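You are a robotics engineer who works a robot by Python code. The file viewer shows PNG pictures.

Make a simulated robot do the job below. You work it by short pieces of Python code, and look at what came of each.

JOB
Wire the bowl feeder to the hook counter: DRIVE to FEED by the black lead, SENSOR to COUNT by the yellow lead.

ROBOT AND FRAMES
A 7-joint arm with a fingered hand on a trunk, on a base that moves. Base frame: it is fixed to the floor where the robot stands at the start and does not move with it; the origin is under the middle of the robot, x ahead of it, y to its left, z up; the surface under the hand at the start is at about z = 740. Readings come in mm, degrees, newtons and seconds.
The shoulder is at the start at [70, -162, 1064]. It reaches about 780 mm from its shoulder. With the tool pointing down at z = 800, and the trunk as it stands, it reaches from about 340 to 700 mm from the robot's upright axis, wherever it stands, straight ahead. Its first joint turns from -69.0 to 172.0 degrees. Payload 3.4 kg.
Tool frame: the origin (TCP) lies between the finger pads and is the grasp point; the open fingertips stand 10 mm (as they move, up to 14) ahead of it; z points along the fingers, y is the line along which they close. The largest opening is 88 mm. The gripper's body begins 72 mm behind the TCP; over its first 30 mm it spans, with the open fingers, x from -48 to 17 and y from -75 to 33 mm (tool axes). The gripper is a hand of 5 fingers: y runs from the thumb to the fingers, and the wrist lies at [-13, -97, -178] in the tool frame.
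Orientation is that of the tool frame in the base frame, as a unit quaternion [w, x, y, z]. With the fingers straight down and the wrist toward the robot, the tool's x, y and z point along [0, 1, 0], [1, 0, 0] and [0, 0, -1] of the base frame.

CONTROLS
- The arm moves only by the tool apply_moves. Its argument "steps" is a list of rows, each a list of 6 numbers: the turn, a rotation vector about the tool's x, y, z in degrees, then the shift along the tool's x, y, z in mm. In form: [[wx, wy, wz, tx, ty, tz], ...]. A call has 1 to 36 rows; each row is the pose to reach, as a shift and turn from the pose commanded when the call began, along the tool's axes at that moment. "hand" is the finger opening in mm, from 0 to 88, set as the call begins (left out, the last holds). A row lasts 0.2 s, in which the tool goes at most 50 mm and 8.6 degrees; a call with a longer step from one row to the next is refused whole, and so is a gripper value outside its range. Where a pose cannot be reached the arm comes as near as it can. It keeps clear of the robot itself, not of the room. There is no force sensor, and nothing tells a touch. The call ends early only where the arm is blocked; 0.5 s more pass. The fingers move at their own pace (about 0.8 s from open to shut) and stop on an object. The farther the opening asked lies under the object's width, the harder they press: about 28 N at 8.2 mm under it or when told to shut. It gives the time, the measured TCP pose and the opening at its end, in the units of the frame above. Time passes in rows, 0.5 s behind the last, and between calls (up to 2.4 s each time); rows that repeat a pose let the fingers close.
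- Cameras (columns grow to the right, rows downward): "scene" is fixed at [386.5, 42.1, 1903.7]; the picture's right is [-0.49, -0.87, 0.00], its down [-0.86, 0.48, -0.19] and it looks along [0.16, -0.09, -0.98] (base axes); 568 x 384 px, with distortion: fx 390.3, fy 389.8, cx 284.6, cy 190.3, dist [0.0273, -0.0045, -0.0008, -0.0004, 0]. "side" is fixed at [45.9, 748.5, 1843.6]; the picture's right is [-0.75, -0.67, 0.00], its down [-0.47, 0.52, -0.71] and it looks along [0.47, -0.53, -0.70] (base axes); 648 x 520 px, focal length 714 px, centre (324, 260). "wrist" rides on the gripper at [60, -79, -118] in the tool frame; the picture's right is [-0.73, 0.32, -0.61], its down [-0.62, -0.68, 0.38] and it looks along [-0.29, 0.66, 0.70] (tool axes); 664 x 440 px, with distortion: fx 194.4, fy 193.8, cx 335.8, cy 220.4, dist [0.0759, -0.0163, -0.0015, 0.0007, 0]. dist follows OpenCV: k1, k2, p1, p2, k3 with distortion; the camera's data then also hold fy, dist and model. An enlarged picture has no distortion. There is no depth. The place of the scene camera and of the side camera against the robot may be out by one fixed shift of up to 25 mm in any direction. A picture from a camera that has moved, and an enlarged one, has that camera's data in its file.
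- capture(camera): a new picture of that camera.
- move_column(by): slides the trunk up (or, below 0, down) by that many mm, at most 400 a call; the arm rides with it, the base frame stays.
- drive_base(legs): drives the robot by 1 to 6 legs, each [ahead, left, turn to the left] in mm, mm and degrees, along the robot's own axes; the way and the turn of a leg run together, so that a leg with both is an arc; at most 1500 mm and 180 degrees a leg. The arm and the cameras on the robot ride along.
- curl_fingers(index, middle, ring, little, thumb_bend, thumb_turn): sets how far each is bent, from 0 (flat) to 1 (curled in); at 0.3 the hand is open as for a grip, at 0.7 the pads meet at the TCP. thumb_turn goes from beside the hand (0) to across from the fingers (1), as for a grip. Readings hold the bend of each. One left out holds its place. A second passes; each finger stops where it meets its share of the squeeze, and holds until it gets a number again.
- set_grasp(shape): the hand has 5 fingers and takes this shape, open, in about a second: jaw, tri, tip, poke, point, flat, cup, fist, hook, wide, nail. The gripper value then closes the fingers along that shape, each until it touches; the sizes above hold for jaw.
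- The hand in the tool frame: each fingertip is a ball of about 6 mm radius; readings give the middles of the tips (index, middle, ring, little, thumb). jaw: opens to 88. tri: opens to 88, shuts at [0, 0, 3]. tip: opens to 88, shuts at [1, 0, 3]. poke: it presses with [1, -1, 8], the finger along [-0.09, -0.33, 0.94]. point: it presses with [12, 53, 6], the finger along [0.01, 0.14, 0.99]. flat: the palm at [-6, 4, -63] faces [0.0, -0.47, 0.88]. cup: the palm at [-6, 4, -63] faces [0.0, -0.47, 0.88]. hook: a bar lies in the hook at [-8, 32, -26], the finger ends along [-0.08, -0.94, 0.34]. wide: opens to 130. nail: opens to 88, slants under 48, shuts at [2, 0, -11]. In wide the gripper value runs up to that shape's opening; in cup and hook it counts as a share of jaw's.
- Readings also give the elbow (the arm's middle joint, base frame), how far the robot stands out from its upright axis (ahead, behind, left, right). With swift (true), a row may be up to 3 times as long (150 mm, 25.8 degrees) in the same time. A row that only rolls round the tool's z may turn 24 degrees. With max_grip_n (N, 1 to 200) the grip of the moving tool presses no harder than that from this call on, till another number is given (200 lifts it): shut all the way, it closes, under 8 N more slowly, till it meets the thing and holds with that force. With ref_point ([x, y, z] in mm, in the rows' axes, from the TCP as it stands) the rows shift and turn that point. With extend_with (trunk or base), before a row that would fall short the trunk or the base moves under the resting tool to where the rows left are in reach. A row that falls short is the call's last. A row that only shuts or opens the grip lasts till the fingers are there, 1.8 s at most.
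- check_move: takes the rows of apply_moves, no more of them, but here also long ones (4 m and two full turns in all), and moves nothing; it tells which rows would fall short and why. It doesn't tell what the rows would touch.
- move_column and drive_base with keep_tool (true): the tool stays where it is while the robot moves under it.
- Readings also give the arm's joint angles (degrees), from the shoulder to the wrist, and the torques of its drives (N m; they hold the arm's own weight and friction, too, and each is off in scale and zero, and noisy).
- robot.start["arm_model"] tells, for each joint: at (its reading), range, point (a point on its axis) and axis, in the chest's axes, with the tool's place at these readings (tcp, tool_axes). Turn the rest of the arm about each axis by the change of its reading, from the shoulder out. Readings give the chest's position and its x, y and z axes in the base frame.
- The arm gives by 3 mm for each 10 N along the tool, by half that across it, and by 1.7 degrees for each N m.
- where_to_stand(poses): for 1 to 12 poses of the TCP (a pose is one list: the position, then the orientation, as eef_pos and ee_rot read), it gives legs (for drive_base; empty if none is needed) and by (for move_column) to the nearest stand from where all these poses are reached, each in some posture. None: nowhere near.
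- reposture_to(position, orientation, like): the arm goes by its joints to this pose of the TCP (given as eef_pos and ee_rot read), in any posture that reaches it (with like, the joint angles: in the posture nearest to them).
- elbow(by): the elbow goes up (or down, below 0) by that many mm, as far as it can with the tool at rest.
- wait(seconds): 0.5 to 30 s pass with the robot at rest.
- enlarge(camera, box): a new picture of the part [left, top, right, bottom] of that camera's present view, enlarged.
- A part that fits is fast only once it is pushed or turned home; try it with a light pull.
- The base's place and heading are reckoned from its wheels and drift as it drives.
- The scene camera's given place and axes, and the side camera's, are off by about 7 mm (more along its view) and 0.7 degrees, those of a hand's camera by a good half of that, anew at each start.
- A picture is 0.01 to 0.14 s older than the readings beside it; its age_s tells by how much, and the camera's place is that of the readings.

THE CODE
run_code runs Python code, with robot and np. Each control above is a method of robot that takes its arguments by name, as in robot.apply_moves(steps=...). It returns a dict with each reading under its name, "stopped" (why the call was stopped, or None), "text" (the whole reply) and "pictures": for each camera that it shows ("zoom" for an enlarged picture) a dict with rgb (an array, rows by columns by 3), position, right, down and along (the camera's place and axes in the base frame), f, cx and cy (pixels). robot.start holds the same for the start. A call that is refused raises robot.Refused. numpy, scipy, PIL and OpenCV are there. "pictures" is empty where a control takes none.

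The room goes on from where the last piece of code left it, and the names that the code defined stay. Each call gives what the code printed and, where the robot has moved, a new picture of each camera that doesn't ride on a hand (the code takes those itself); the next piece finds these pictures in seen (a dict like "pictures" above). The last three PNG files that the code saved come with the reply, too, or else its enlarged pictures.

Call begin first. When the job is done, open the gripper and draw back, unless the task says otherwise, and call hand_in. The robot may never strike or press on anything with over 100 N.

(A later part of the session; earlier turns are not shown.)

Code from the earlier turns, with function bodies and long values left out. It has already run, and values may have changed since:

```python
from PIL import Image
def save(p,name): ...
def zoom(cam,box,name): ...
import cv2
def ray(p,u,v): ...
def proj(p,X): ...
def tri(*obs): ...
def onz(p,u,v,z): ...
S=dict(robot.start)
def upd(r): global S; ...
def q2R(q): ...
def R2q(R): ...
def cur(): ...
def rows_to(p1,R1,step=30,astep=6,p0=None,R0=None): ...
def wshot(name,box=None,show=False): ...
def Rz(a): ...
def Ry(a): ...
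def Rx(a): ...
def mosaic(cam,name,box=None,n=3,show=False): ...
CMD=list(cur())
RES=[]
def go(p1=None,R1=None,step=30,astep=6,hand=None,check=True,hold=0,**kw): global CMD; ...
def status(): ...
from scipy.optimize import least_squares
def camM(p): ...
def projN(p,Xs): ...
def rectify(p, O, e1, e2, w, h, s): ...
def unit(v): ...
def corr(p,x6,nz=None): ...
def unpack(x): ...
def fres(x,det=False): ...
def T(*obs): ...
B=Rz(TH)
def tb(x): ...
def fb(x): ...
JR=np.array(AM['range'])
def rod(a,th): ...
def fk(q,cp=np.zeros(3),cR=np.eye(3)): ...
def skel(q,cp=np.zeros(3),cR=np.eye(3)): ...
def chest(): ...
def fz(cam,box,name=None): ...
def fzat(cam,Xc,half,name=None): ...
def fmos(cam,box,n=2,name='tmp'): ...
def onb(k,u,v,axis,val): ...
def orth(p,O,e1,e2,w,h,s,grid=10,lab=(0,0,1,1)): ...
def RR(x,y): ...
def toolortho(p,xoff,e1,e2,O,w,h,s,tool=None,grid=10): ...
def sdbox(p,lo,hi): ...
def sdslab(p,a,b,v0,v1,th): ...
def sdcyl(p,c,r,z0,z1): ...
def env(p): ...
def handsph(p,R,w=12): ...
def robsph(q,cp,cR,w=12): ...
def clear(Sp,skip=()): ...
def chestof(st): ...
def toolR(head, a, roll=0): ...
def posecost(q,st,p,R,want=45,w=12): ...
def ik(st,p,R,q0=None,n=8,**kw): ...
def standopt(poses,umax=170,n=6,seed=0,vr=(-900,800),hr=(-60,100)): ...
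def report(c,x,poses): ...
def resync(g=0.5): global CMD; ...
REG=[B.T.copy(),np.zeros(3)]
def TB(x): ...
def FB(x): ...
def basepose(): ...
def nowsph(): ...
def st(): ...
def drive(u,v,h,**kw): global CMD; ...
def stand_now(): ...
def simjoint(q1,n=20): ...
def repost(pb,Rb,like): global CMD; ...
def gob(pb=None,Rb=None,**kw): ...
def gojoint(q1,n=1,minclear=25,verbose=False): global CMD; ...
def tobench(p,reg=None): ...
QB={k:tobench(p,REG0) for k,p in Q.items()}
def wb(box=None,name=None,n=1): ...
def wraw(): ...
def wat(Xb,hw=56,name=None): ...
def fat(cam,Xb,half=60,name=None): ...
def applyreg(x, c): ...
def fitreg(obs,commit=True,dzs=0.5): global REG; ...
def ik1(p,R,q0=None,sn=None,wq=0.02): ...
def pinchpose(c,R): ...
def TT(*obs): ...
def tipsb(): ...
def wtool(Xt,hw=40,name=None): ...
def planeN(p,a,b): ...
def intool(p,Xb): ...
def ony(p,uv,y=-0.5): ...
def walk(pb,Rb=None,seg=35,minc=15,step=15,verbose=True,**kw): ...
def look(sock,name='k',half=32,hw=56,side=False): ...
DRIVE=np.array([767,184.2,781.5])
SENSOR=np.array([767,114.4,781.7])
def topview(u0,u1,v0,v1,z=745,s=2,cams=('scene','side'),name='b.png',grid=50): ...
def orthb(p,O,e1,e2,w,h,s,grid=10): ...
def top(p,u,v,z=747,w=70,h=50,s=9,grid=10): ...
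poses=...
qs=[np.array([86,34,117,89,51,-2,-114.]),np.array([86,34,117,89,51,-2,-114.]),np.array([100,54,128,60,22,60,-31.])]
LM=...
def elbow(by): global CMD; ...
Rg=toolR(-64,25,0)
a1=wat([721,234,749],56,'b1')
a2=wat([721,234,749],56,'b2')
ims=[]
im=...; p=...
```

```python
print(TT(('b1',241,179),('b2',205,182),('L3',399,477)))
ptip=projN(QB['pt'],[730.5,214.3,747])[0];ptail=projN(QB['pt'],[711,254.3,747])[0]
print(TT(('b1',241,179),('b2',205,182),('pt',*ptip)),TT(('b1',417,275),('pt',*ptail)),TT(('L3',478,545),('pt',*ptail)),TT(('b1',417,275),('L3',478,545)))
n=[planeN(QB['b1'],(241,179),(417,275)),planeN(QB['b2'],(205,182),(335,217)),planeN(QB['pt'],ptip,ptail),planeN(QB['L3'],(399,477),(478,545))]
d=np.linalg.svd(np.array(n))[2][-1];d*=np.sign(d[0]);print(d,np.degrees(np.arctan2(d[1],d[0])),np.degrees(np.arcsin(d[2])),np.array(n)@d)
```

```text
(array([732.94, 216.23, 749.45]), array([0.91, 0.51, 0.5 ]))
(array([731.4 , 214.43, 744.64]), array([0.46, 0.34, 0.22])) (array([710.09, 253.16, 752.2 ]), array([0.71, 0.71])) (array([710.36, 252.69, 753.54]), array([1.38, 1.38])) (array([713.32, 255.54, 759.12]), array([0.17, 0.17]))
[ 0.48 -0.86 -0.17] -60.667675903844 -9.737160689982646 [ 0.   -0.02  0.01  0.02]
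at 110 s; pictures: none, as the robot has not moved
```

```python
Rg=toolR(-62,19,0);cg=np.array([720.8,233.9,749.3]);SHUT=np.array([0.6,-0.7,2.8])
walk(pinchpose(cg+[0,0,20],Rg),Rg);gob(pinchpose(cg,Rg),Rg,step=6);st();print(tipsb()[[0,4]],tipsb()[[0,4]].mean(0))
ims=[wtool([6,0,5],30,'g0')['rgb']]
Image.fromarray(ims[0]).save('a.png')
for x in([731.3,214.5,745],cg,tipsb()[0],tipsb()[4]):print(projN(QB['g0'],x)[0])
```

```text
tcp [717.8 234.5 771.6] res [-1.8 -0.2 -0.1  0.3 -0.   0. ] w 28.6 J [ 84  32 106  72  48  69 -64] elbow [ 602.  532. 1001.] cz 1032.8 | arm [(33.7, 'bowl', 2), (75.8, 'feeder', 0)] hand [(22.7, 'table', 0), (32.4, 'feeder', 17)]
tcp [718.9 235.1 750.8] res [-0.6  0.3 -0.9  0.2 -0.1 -0. ] w 28.7 J [ 82  33 109  70  49  68 -62] elbow [601. 528. 989.] cz 1032.8 | arm [(23.8, 'bowl', 2), (64.8, 'feeder', 0)] hand [(2.9, 'table', 0), (22.9, 'blister', 16)]
[[702.57 225.13 747.93]
 [737.22 243.89 749.26]] [719.9  234.51 748.59]
[106.79 151.07]
[400.68 262.9 ]
[489.05  66.95]
[319.46 507.05]
at 112 s; pictures: scene, side, a.png
```

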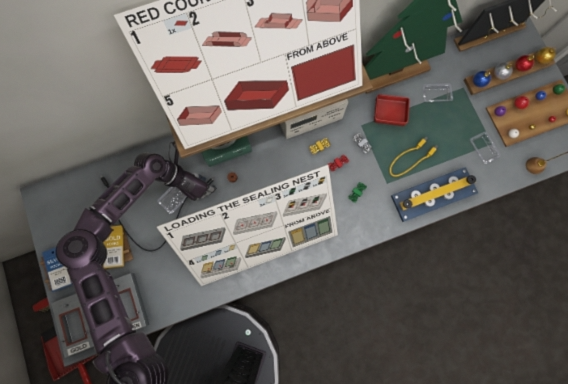

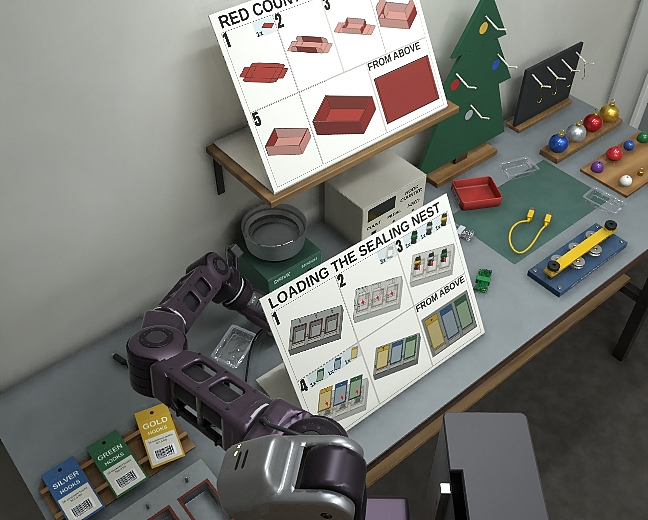

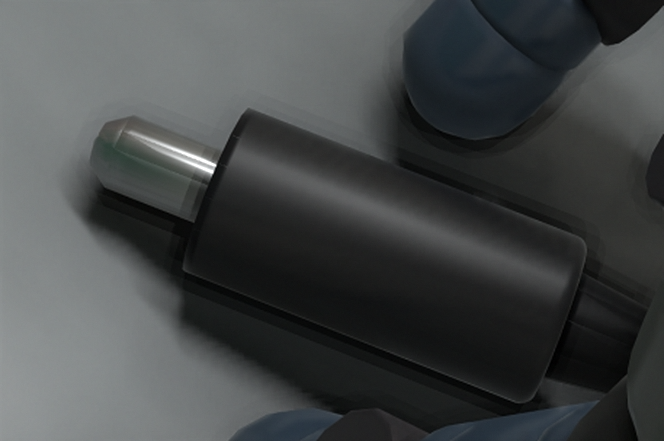

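```python
HB=[290,228,374,284]
def handpic(name=None): return wb(HB,name)
print(proj(wraw(),cg))
go(hand=0,max_grip_n=10,hold=4,check=False);seq=[(S['time'],S['gripper_width'],handpic('t0'))]
gob(TB(CMD[0])+[0,0,9],step=5,check=False);seq.append((S['time'],S['gripper_width'],handpic('t1')))
for i in range(4):
    upd(robot.wait(seconds=4));seq.append((S['time'],S['gripper_width'],handpic('t%d'%(i+2))));print(S['fingertips'][0],S['fingertips'][4])
    if S['gripper_width']<3:break
def sheet(seq,name='a.png',sc=0.75):
    ims=[]
    for t,w,p in seq:
        im=cv2.resize(p['rgb'],(int(664*sc),int(440*sc)));cv2.putText(im,'%.1f s w%.1f'%(t,w),(5,20),0,.6,(255,255,0),1)
        for x in range(0,im.shape[1],50):
            for y in range(0,im.shape[0],50): im[y:y+2,x:x+2]=(255,0,0)
        ims.append(im)
    while len(ims)%3: ims.append(ims[0]*0)
    Image.fromarray(np.vstack([np.hstack(ims[i:i+3]) for i in range(0,len(ims),3)])).save(name)
sheet(seq)
```

```text
[334.28 253.79]
[0.2, 9.6, 2.7] [0.1, -11.5, 3.2]
[0.2, 9.6, 2.7] [0.5, -11.4, 2.3]
[0.2, 9.6, 2.7] [0.9, -11.9, 1.3]
[0.2, 9.6, 2.7] [0.1, -11.2, 1.4]
at 133 s; pictures: scene, side, a.png
```

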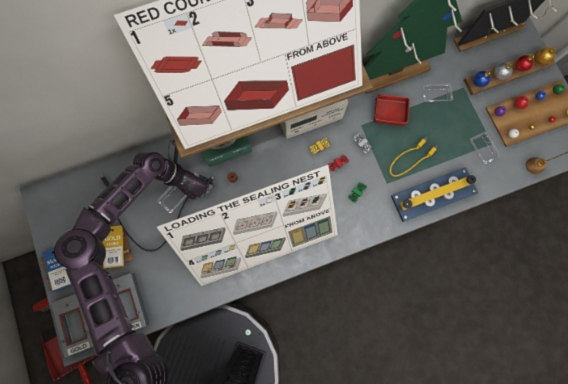

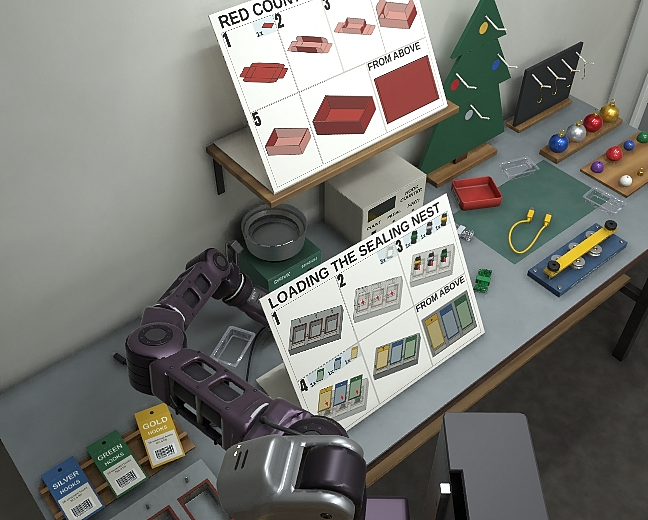

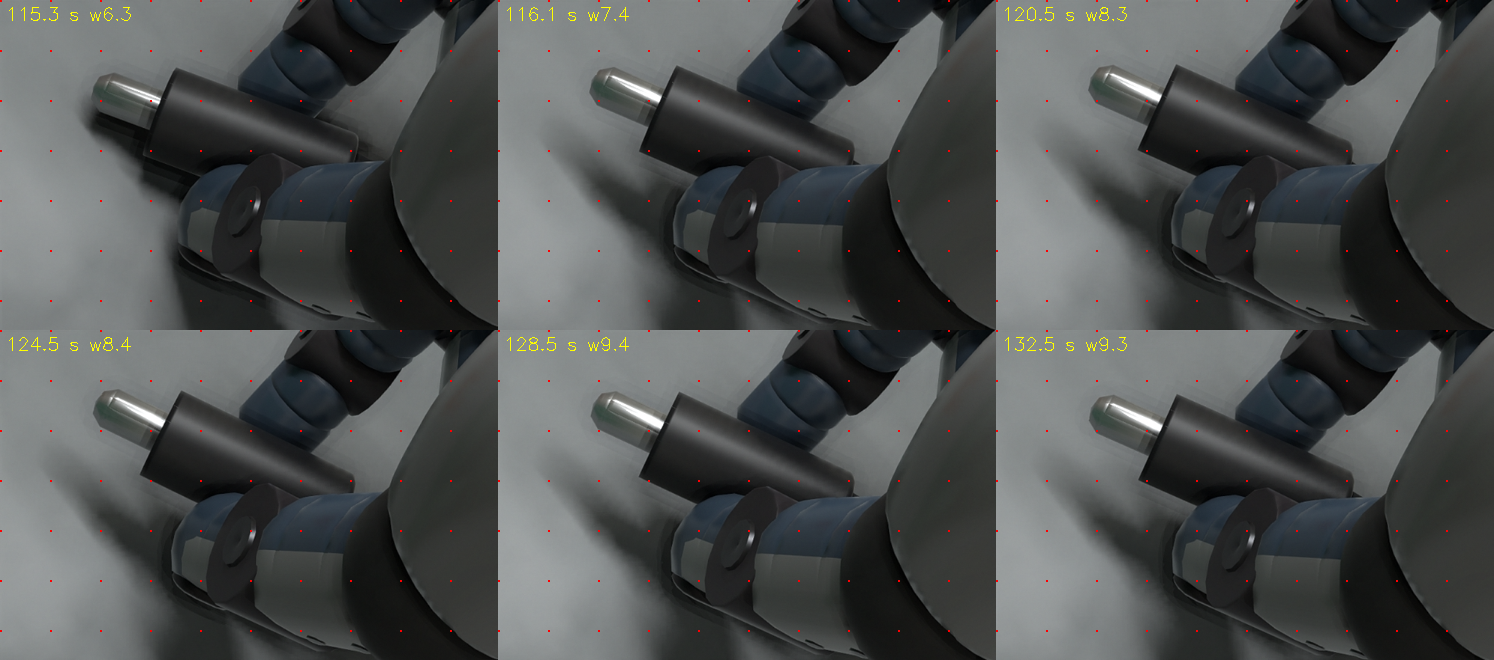

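```python
seq=[]
def step_(pb,Rb,**kw):
    walk(pb,Rb,seg=60,**kw);seq.append((S['time'],S['gripper_width'],handpic()))
    if S['gripper_width']<3: sheet(seq);raise RuntimeError('lost')
step_([718,235,790],toolR(-55,22,-5))
step_([718,228,792],toolR(-40,24,-12))
step_([718,215,792],toolR(-25,25,-18))
step_([720,200,790],toolR(-12,25,-22))
step_([722,190,787],toolR(0,25,-25))
sheet(seq,'b.png');look(DRIVE)
```

```text
tcp [717.7 233.7 788.8] res [-0.5 -1.3 -1.2  0.  -0.1 -0.1] w 9.3 J [ 84  28 104  77  46  64 -68] elbow [596. 555. 998.] cz 1032.8 | arm [(57.3, 'bowl', 2), (80.6, 'wall', 2)] hand [(37.4, 'feeder', 17), (40.7, 'table', 17)]
tcp [719.2 227.4 791.5] res [ 1.1 -0.7 -0.5  0.1 -0.1  0.1] w 9.3 J [ 82  22 105  86  46  48 -79] elbow [583. 585. 985.] cz 1032.8 | arm [(80.5, 'bowl', 2), (89.4, 'wall', 2)] hand [(37.8, 'feeder', 17), (40.8, 'table', 17)]
tcp [717.9 215.1 791.9] res [-0.1  0.1 -0.1  0.1 -0.2  0.3] w 9.3 J [ 82  19 109  96  48  26 -91] elbow [577. 599. 987.] cz 1032.8 | arm [(79.6, 'leg', 0), (80.8, 'blister', 0)] hand [(38.3, 'feeder', 17), (39.8, 'grommet', 0)]
tcp [719.5 199.6 791.5] res [-0.6 -0.3  1.5  0.2 -0.   0.2] w 8.1 J [  89   23  116  103   47    3 -102] elbow [ 586.  586. 1014.] cz 1032.8 | arm [(53.7, 'leg', 0), (65.9, 'sign', 5)] hand [(33.0, 'grommet', 0), (37.9, 'table', 17)]
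tcp [721.9 188.9 787.1] res [-0.2 -1.1  0.1  0.1 -0.  -0.3] w 8.1 J [  96   30  123  107   37  -20 -105] elbow [ 599.  552. 1044.] cz 1032.8 | arm [(30.1, 'leg', 0), (40.9, 'sign', 7)] hand [(26.0, 'grommet', 17), (33.8, 'table', 17)]
(441, 664, 3) socket px [174.88 161.06]
(383, 568, 3) socket px [271.26 159.3 ]
at 143 s; pictures: scene, side, b.png, a.png
```

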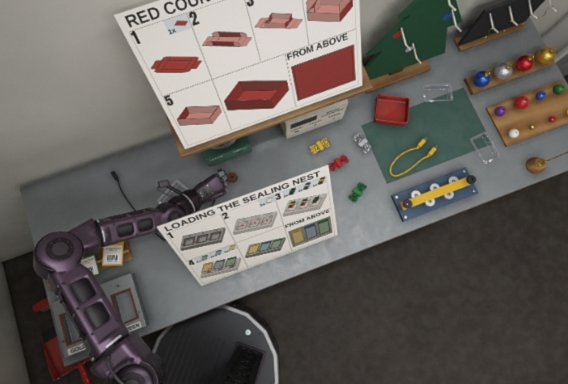

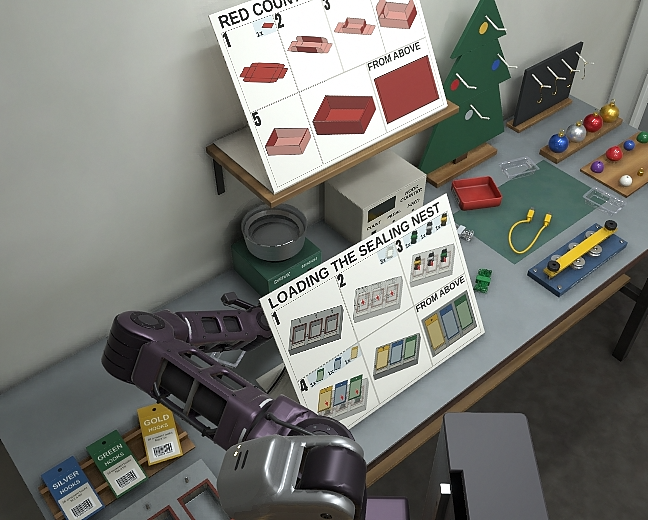

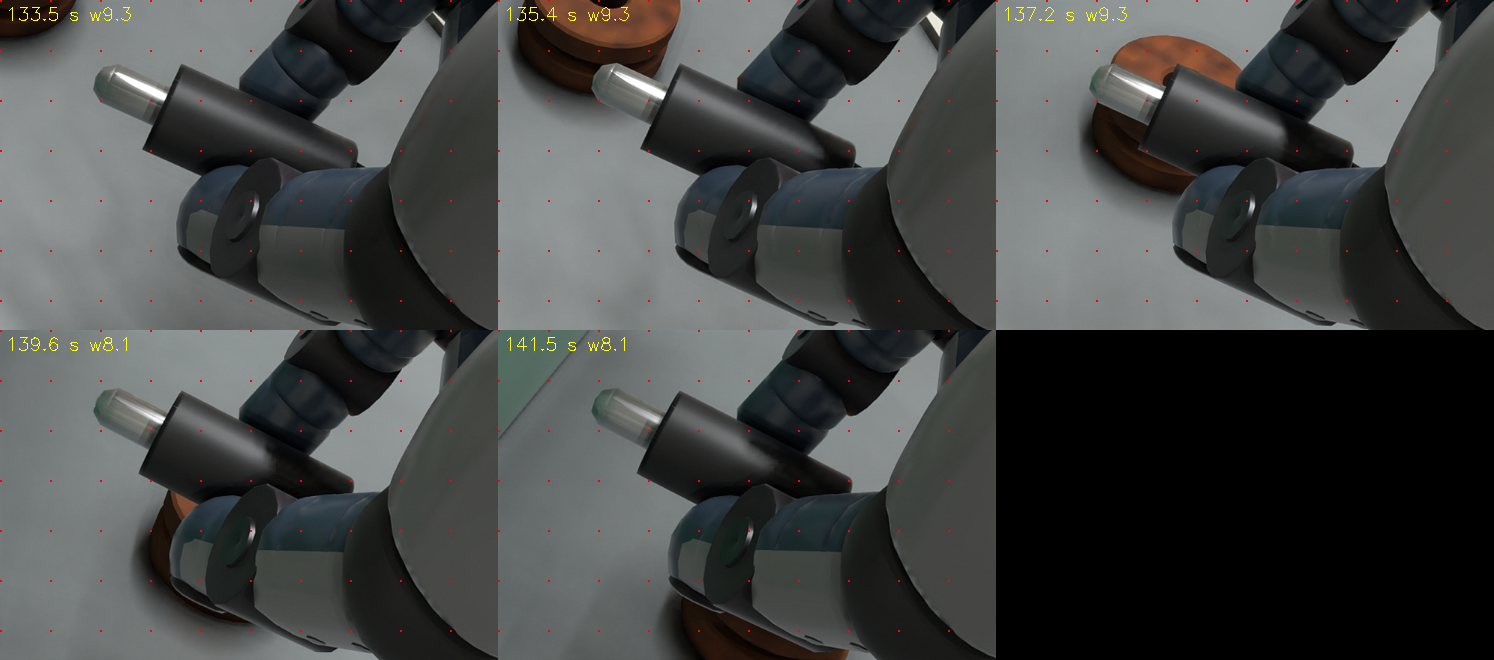

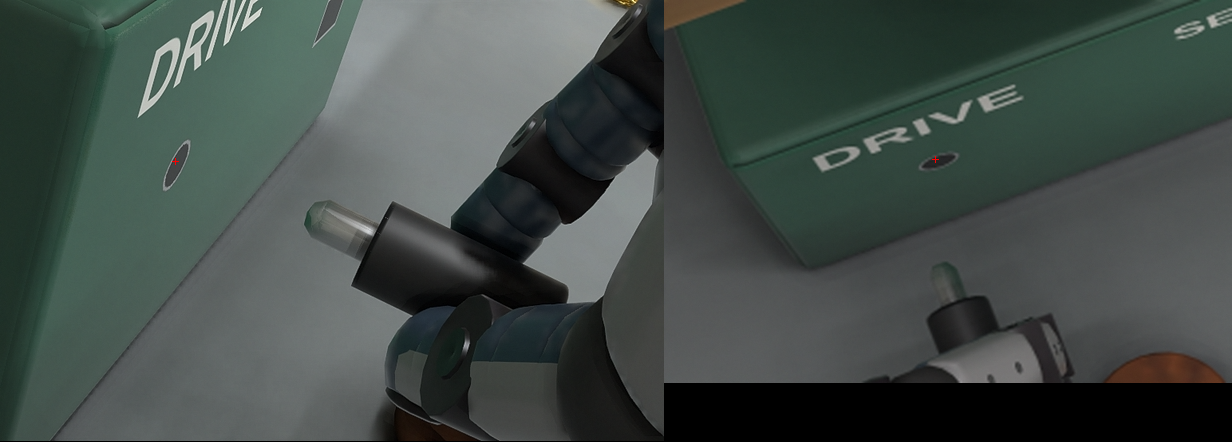

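```python
def shiftto(p,Xb,uv):
    o,d=ray(p,*uv);v=np.array(Xb)-o;e=v-d*(v@d);q=dict(p);q['position']=p['position']+e;return q
def hp(d): return np.round([np.degrees(np.arctan2(d[1],d[0])),np.degrees(np.arcsin(d[2]))],1)
def relmeas(sock,wsock,wtip,wax,tsock,ttip,tax,sliver=None,name='k'):
    p=shiftto(QB[name],sock,wsock);q=shiftto(QB[name+'t'],sock,tsock)
    Xp,e=tri((p,*wtip),(q,*ttip));print('tip-socket',Xp-sock,'err',e,'cam shift',p['position']-QB[name]['position'])
    n1=planeN(p,wtip,wax);n2=planeN(q,ttip,tax);d=unit(np.cross(n1,n2));d*=np.sign(d[0]);print('axis head,pitch (2 views)',hp(d))
    if sliver is not None:
        o,l=ray(p,*wax);t=unit(np.cross(n1,l));t*=np.sign(t[0]);d2=t*np.cos(np.radians(sliver))-l*np.sin(np.radians(sliver));print('axis (wrist only)',hp(d2))
    tp,tR=QB[name]['toolb'];print('tip in tool',tR.T@(Xp-(p['position']-QB[name]['position'])-tp))
    return Xp-sock,d
e,d=relmeas(DRIVE,(176.5,165.5),(307,211),(373,244.5),(274.5,161),(277,262),(302,336),2.5)
im=cv2.resize(QB['kt']['rgb'][230:383,200:380],None,fx=4,fy=4,interpolation=cv2.INTER_CUBIC);im=(255*(im/255.)**0.6).astype(np.uint8)
im2=cv2.resize(QB['k']['rgb'][180:333,290:470],None,fx=4,fy=4,interpolation=cv2.INTER_CUBIC);im2=(255*(im2/255.)**0.6).astype(np.uint8)
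Image.fromarray(np.hstack([im2,im])).save('a.png')
```

```text
tip-socket [-20.04   5.47   5.17] err [0.22 0.22] cam shift [ 0.43 -0.17  0.44]
axis head,pitch (2 views) [-1.2  3. ]
axis (wrist only) [3.2 5.8]
tip in tool [22.15 -1.32 10.74]
at 143 s; pictures: a.png
```

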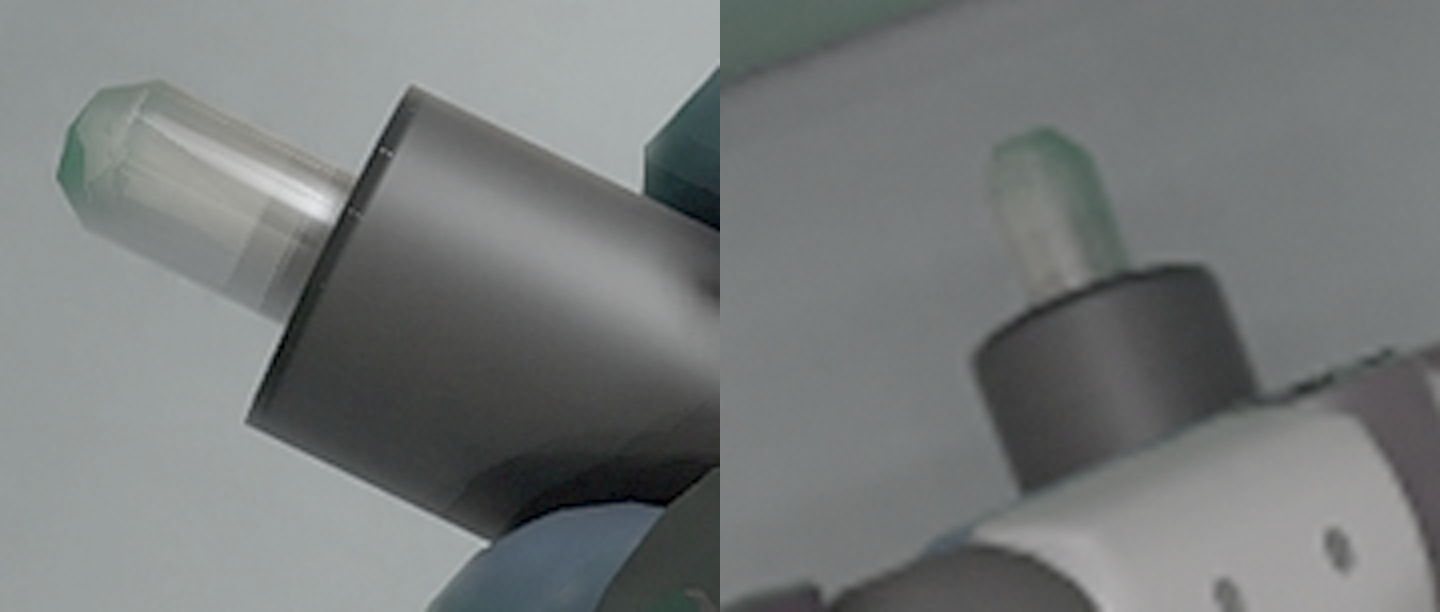

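```python
def movetip(tipt,dx,head=0,pitch=0,roll=0,step=6,**kw):
    p0=TB(CMD[0]);R0=REG[0]@CMD[1];tip=p0+R0@tipt
    R1=Rz(head)@Ry(-pitch)@Rx(roll)@R0
    gob(tip+np.array(dx,float)-R1@tipt,R1,step=step,**kw)
TIP=np.array([22.15,-1.3,10.7])
movetip(TIP,[16,-5.47,-5.17],-1,-4);st();look(DRIVE,half=24,hw=36)
```

```text
tcp [738.7 184.1 784.7] res [ 0.6 -0.6  1.1  0.1 -0.1 -0.1] w 8.1 J [  92   29  120  101   37  -11 -107] elbow [ 599.  553. 1030.] cz 1032.8 | arm [(51.3, 'leg', 0), (57.2, 'sign', 7)] hand [(21.5, 'grommet', 17), (22.2, 'feeder', 0)]
(441, 664, 3) socket px [258.73 186.  ]
(383, 568, 3) socket px [278.96 167.6 ]
at 148 s; pictures: scene, side, a.png
```

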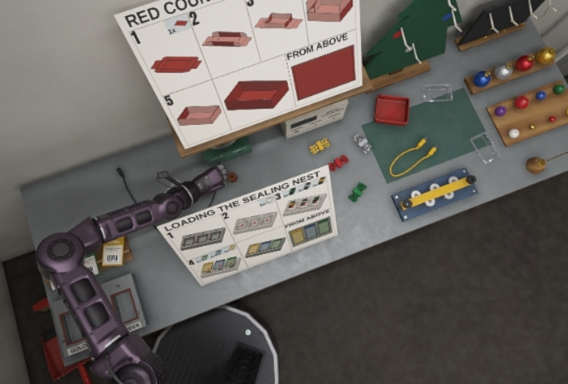

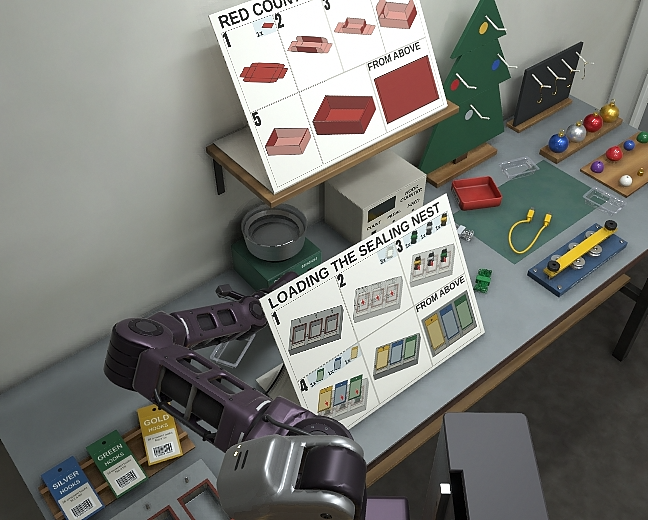

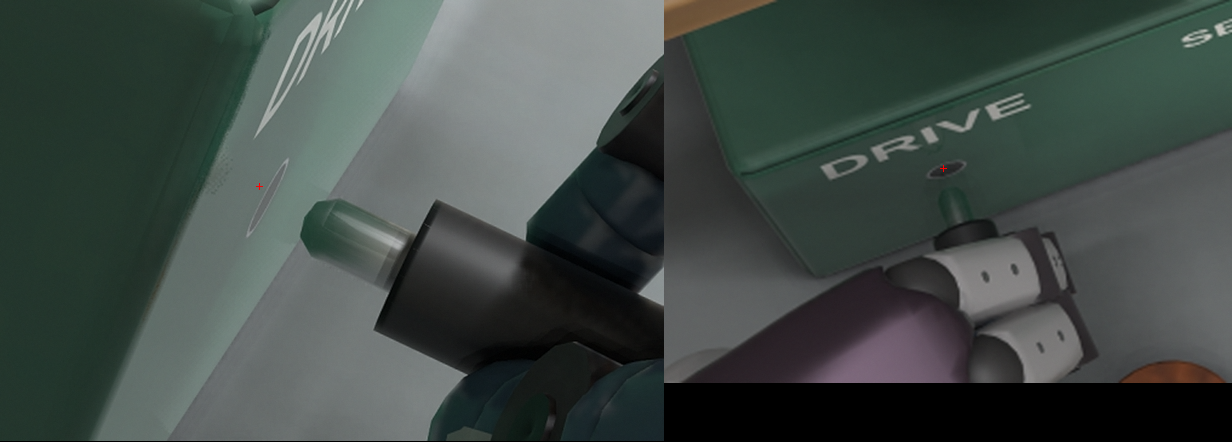

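```python
e,d=relmeas(DRIVE,(267.8,197.5),(305,217),(406,265.5),(282.5,169),(287,186.5),(303,232),0)
```

```text
tip-socket [-3.56  0.3   0.13] err [0.01 0.01] cam shift [ 1.13 -0.2   0.5 ]
axis head,pitch (2 views) [-0.2 -1.3]
axis (wrist only) [ 1.1 -0.5]
tip in tool [20.97 -1.81 11.28]
at 148 s; pictures: none, as the robot has not moved
```

```python
movetip(TIP,[0,-0.3,-0.1],0,0.7,check=False);movetip(TIP,[7.5,0,0],step=2.5,check=False);st();look(DRIVE,half=24,hw=36)
```

```text
tcp [743.4 183.7 784.4] res [-2.2 -0.4  1.2 -0.1  0.2 -0.1] w 10.3 J [  91   29  120  100   38  -10 -107] elbow [ 598.  553. 1025.] cz 1032.8 | arm [(55.7, 'leg', 1), (60.7, 'sign', 8)] hand [(16.7, 'feeder', 0), (17.3, 'bowl', 1)]
(441, 664, 3) socket px [311.34 212.45]
(383, 568, 3) socket px [278.96 167.6 ]
at 153 s; pictures: scene, side, a.png
```

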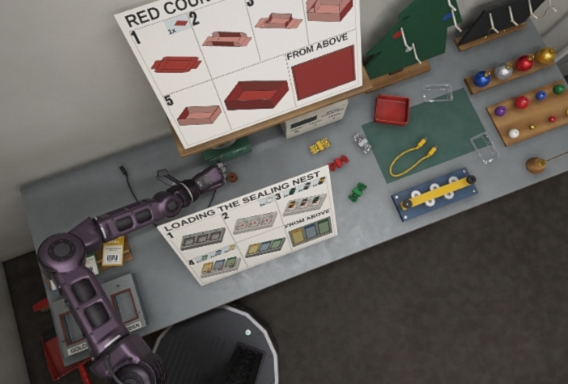

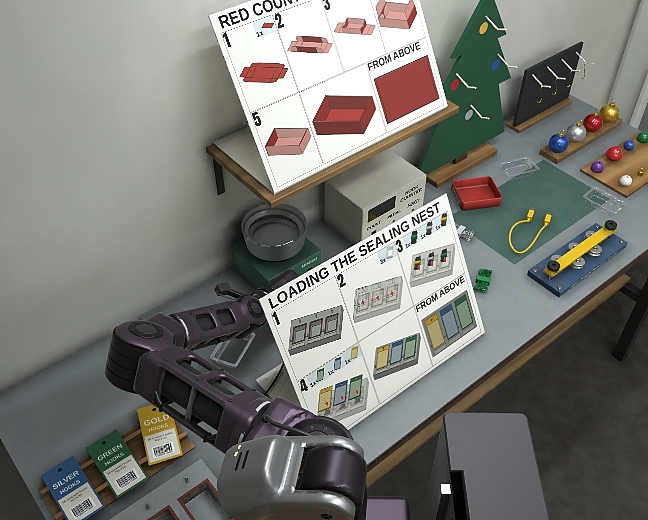

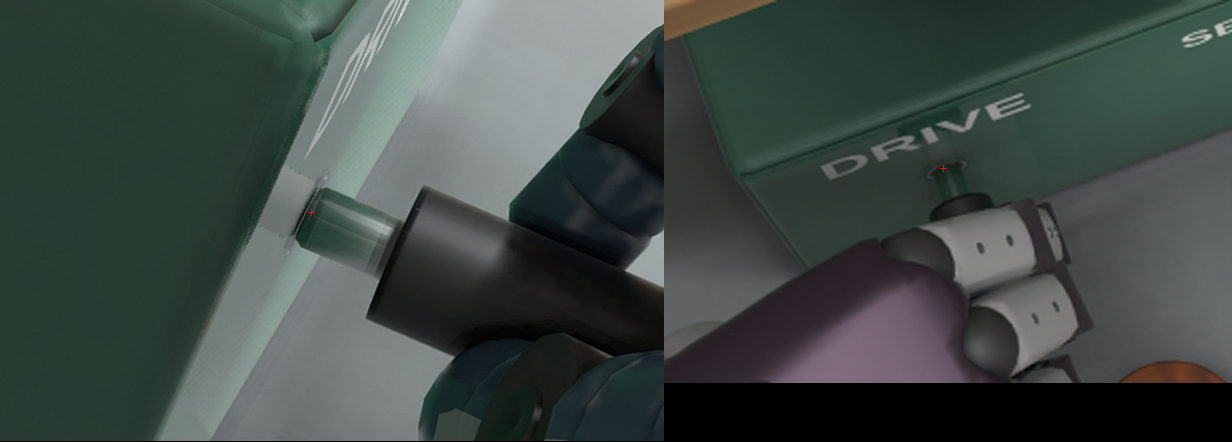

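```python
IB=[282,215,366,271]
seq=[]
def rec():
    p=wb(IB);seq.append((S['time'],S['gripper_width'],p));print(S['time'],'cmd',np.round(TB(CMD[0]),1),'res',np.round(REG[0]@RES[-1][:3],1),'w',S['gripper_width'],'tq',S['joint torques'])
rec()
go(hand=0,max_grip_n=16,hold=1,check=False);rec()
for i in range(2):
    movetip(TIP,[2,0,0],check=False);rec()
sheet(seq,'b.png',1)
```

```text
152.5 cmd [745.5 184.3 783.2] res [-2.1 -0.7  1.2] w 10.3 tq [7.69, 0.66, -6.6, -1.9, 0.24, -0.65, 0.09]
154.6 cmd [745.5 184.3 783.2] res [-2.  -0.4  1.2] w 7.9 tq [7.65, 0.52, -6.26, -1.76, 0.22, -0.74, 0.03]
155.6 cmd [747.5 184.3 783.2] res [-0.9 -1.3  0.6] w 8.7 tq [8.02, 0.02, -6.42, -2.26, 0.31, -0.86, 0.18]
156.4 cmd [749.5 184.3 783.2] res [-2.3 -0.2  0.4] w 8.3 tq [8.09, -0.98, -6.66, -3.27, 0.32, -1.15, 0.19]
at 157 s; pictures: scene, side, b.png
```

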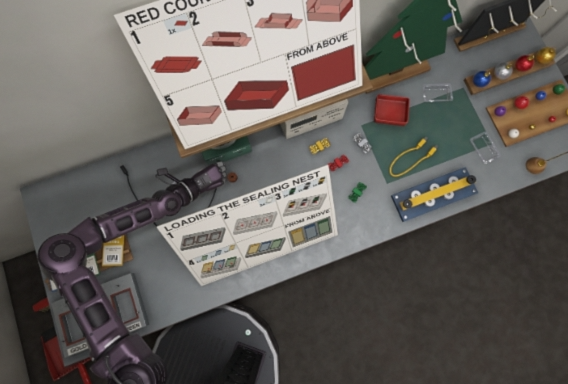

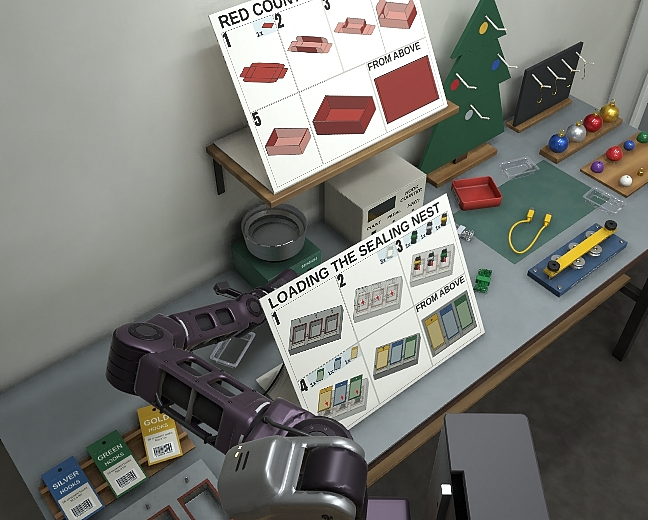

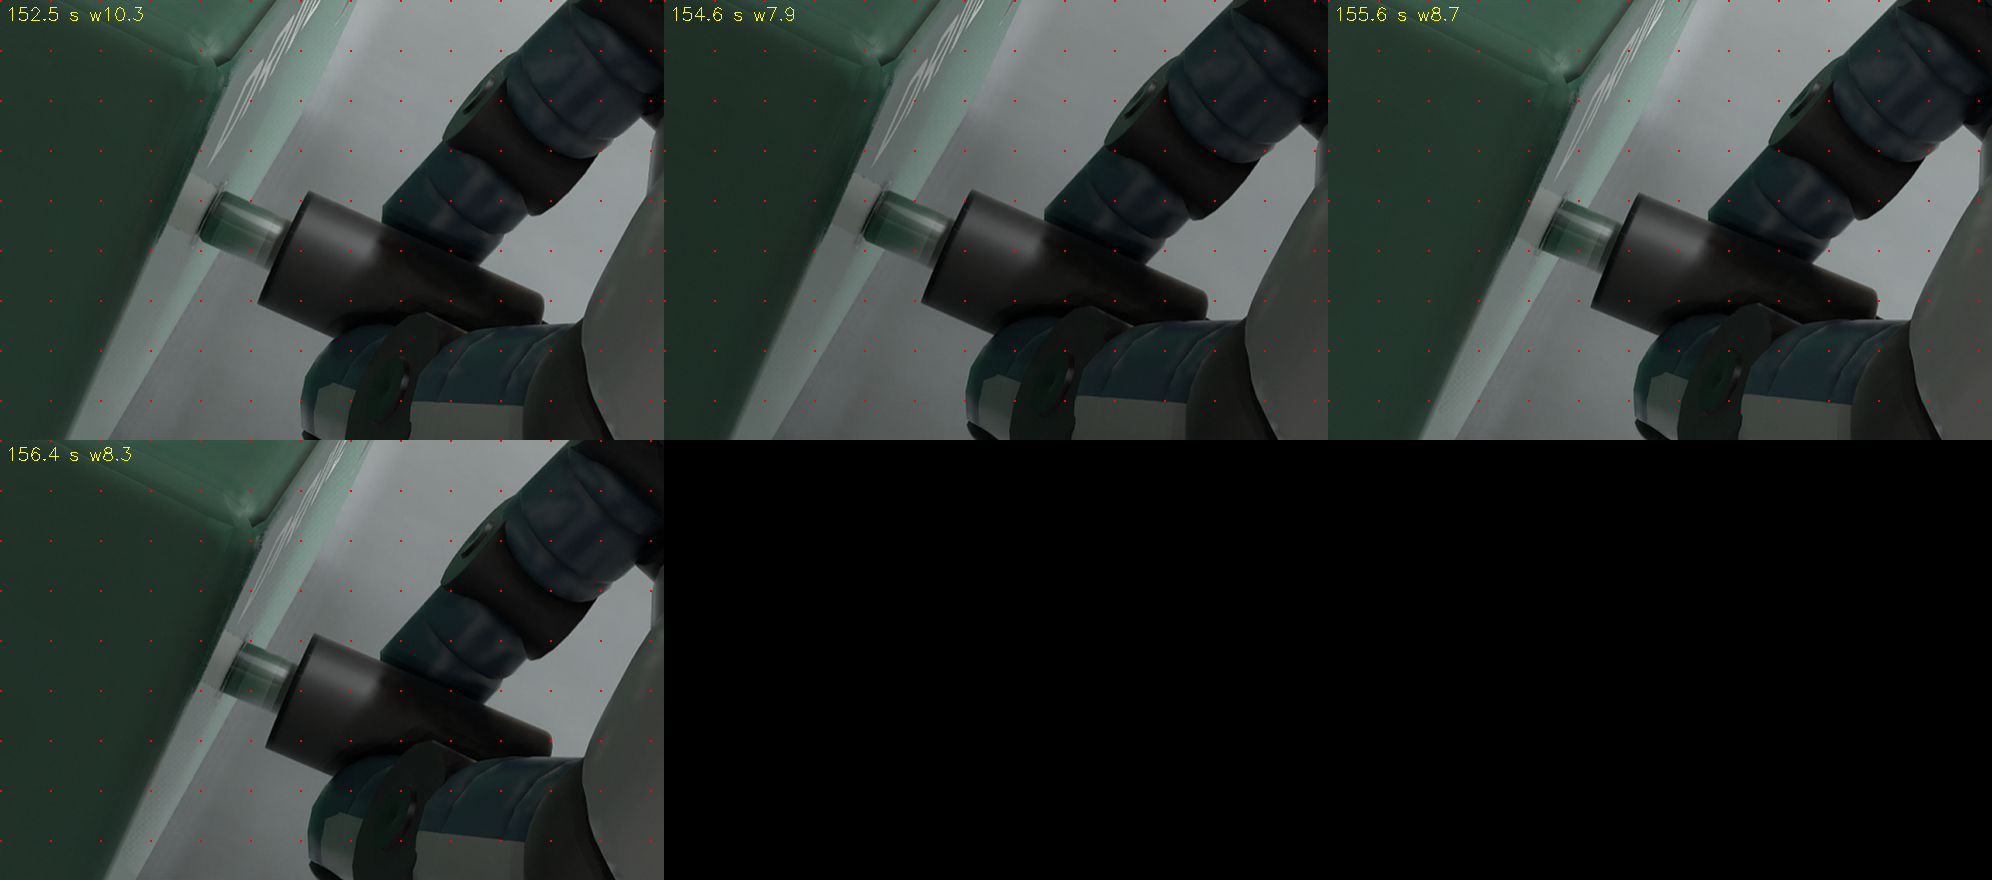

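```python
seq=[]
for i in range(3):
    movetip(TIP,[2,0,0],check=False);rec()
sheet(seq,'b.png',1)
```

```text
157.2 cmd [751.5 184.3 783.2] res [-3.5 -0.9  0.9] w 8.3 tq [8.21, -0.81, -6.89, -4.1, 0.34, -1.47, 0.23]
157.7 cmd [753.5 184.3 783.2] res [-4.5 -1.7  0.7] w 8.4 tq [9.0, -1.91, -7.11, -4.98, 0.34, -1.83, 0.27]
158.3 cmd [755.5 184.3 783.2] res [-4.4 -1.4  0.5] w 8.4 tq [9.02, -1.77, -7.13, -5.96, 0.37, -2.21, 0.37]
at 159 s; pictures: scene, side, b.png
```

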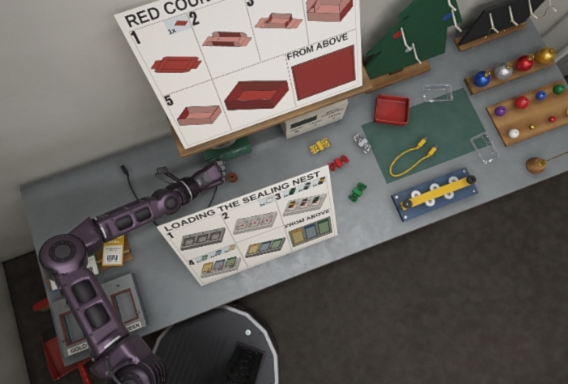

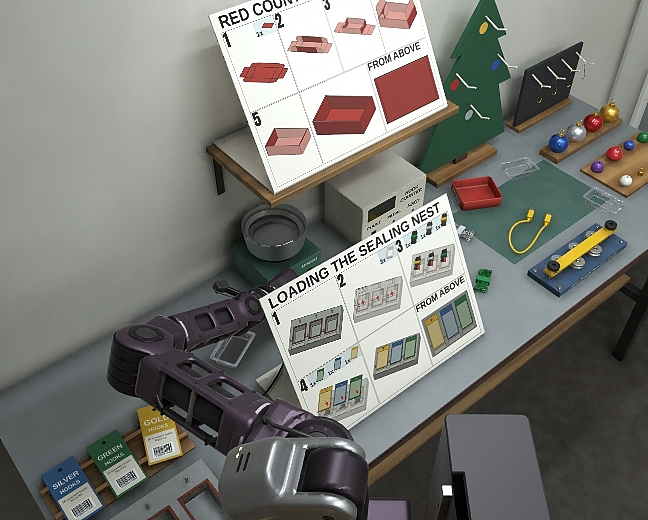

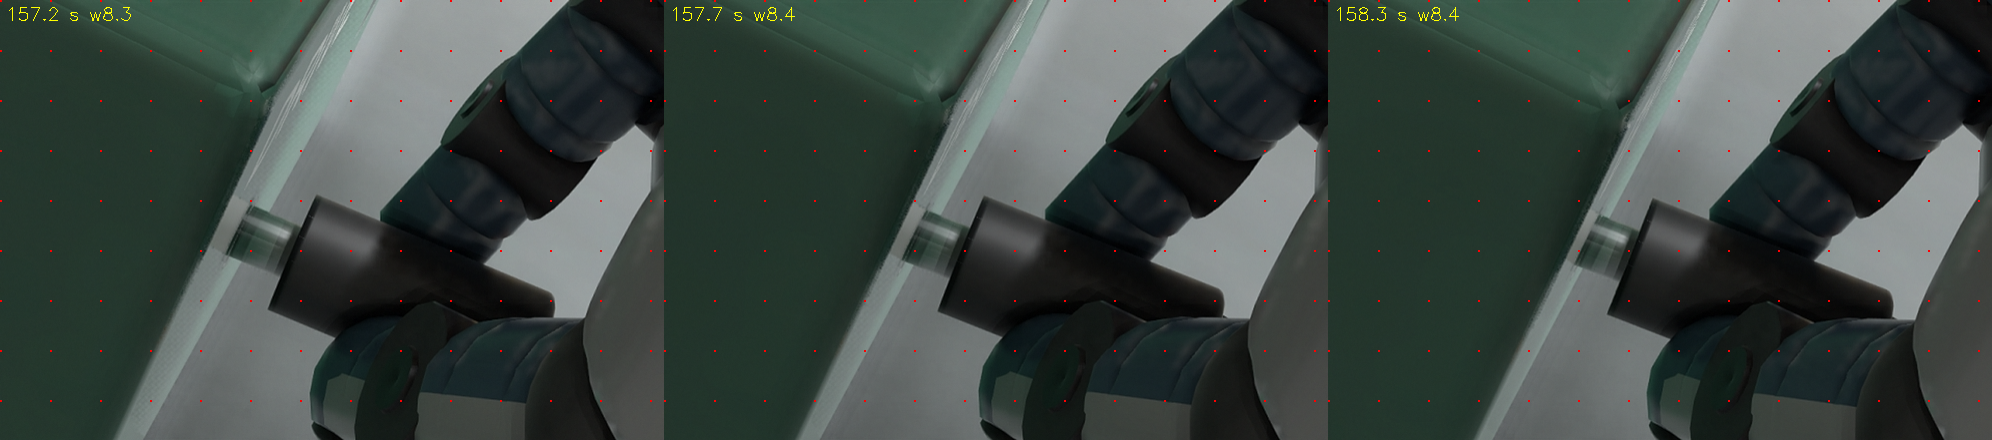

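```python
seq=[]
movetip(TIP,[0,0.8,-1.0],check=False,hand=0,max_grip_n=22,hold=1);rec()
for i in range(2):
    movetip(TIP,[2,0,0],check=False);rec()
sheet(seq,'b.png',1);look(DRIVE,half=24,hw=36)
```

```text
159.2 cmd [755.5 185.1 782.2] res [-6.1 -2.6  0.6] w 7.6 tq [9.04, -2.77, -6.93, -6.0, 0.33, -2.28, 0.37]
160.0 cmd [757.5 185.1 782.2] res [-4.5 -1.5  0.5] w 7.3 tq [9.0, -1.8, -7.32, -5.33, 0.4, -2.08, 0.35]
160.9 cmd [759.5 185.1 782.2] res [-6.1 -1.2  0.4] w 7.3 tq [10.47, -3.13, -8.13, -6.39, 0.32, -2.6, 0.34]
(441, 664, 3) socket px [421.15 248.03]
(383, 568, 3) socket px [278.96 167.6 ]
at 163 s; pictures: scene, side, b.png, a.png
```

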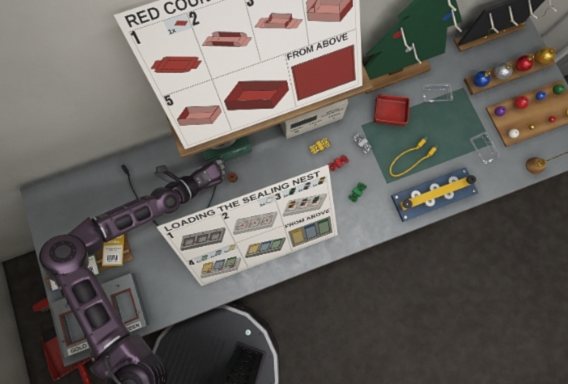

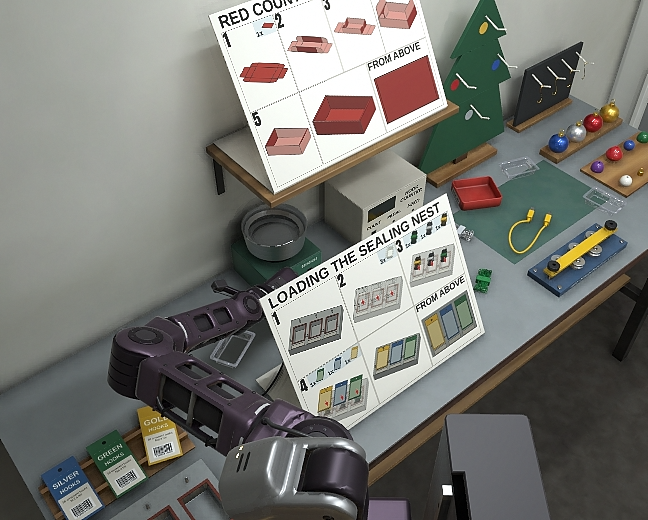

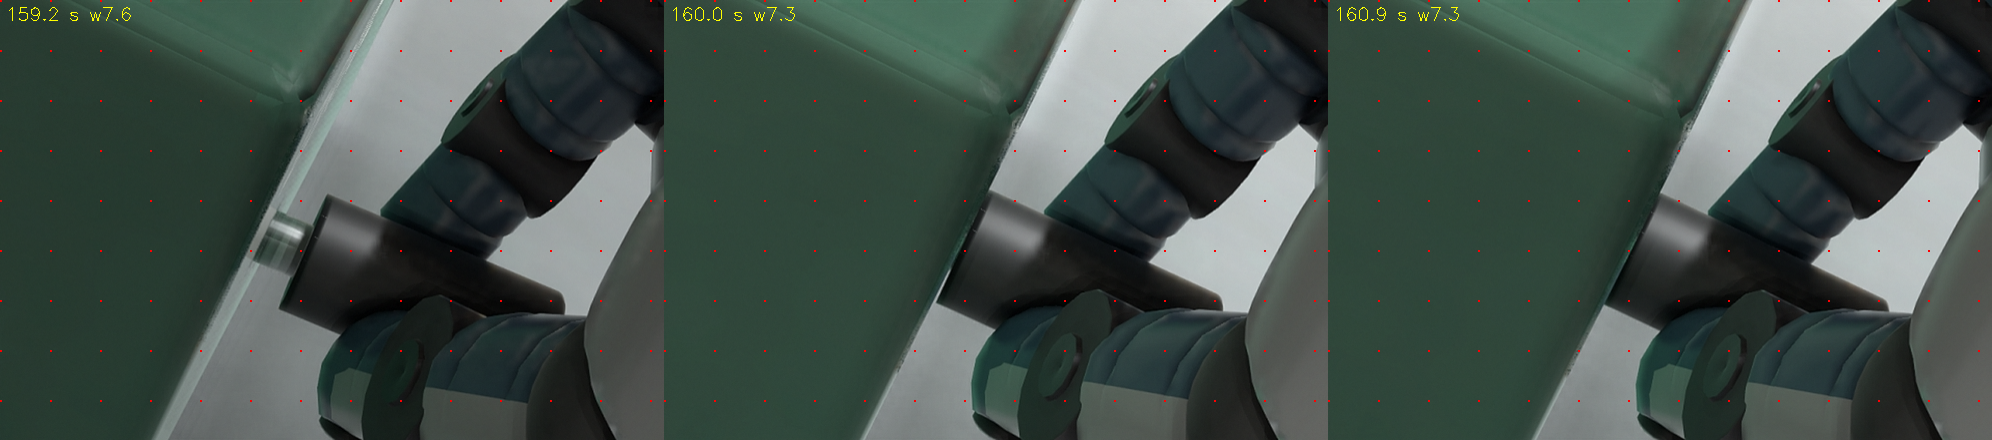

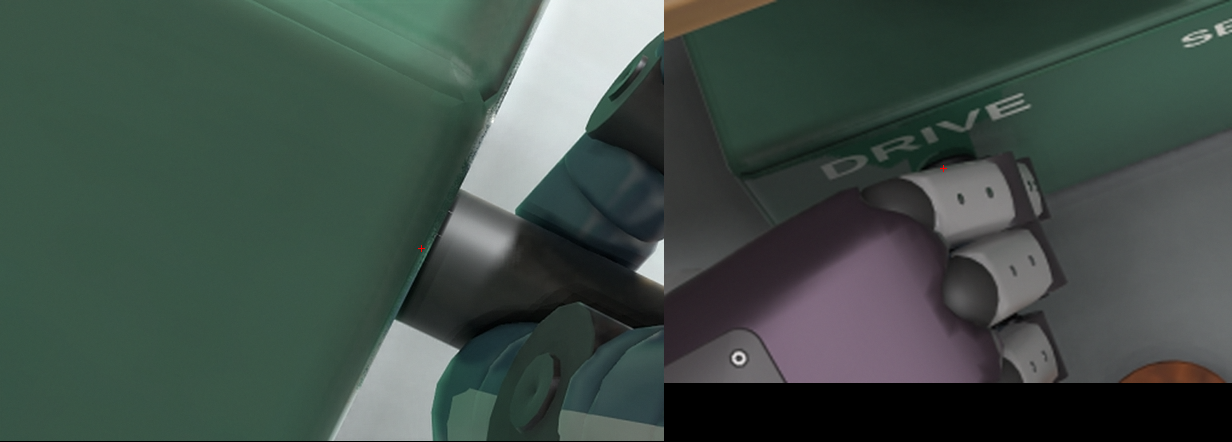

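```python
seq=[]
movetip(TIP,[-6,-0.5,0.3],step=3,check=False,hand=0,max_grip_n=12);rec()
movetip(TIP,[-3,0,0],step=3,check=False);rec()
movetip(TIP,[-2,0,0],step=3,check=False);rec()
sheet(seq,'b.png',1)
```

```text
163.6 cmd [753.5 184.6 782.5] res [-3.9 -1.9 -0.6] w 8.2 tq [9.33, -3.85, -7.05, -5.18, 0.27, -1.92, 0.19]
164.4 cmd [750.5 184.6 782.5] res [1.6 0.8 0.5] w 8.1 tq [7.57, 1.81, -5.32, -1.08, 0.13, -0.24, 0.01]
165.2 cmd [748.5 184.6 782.5] res [3.6 0.8 0.4] w 8.4 tq [7.35, 2.1, -4.06, 1.79, -0.02, 0.77, -0.09]
at 166 s; pictures: scene, side, b.png
```

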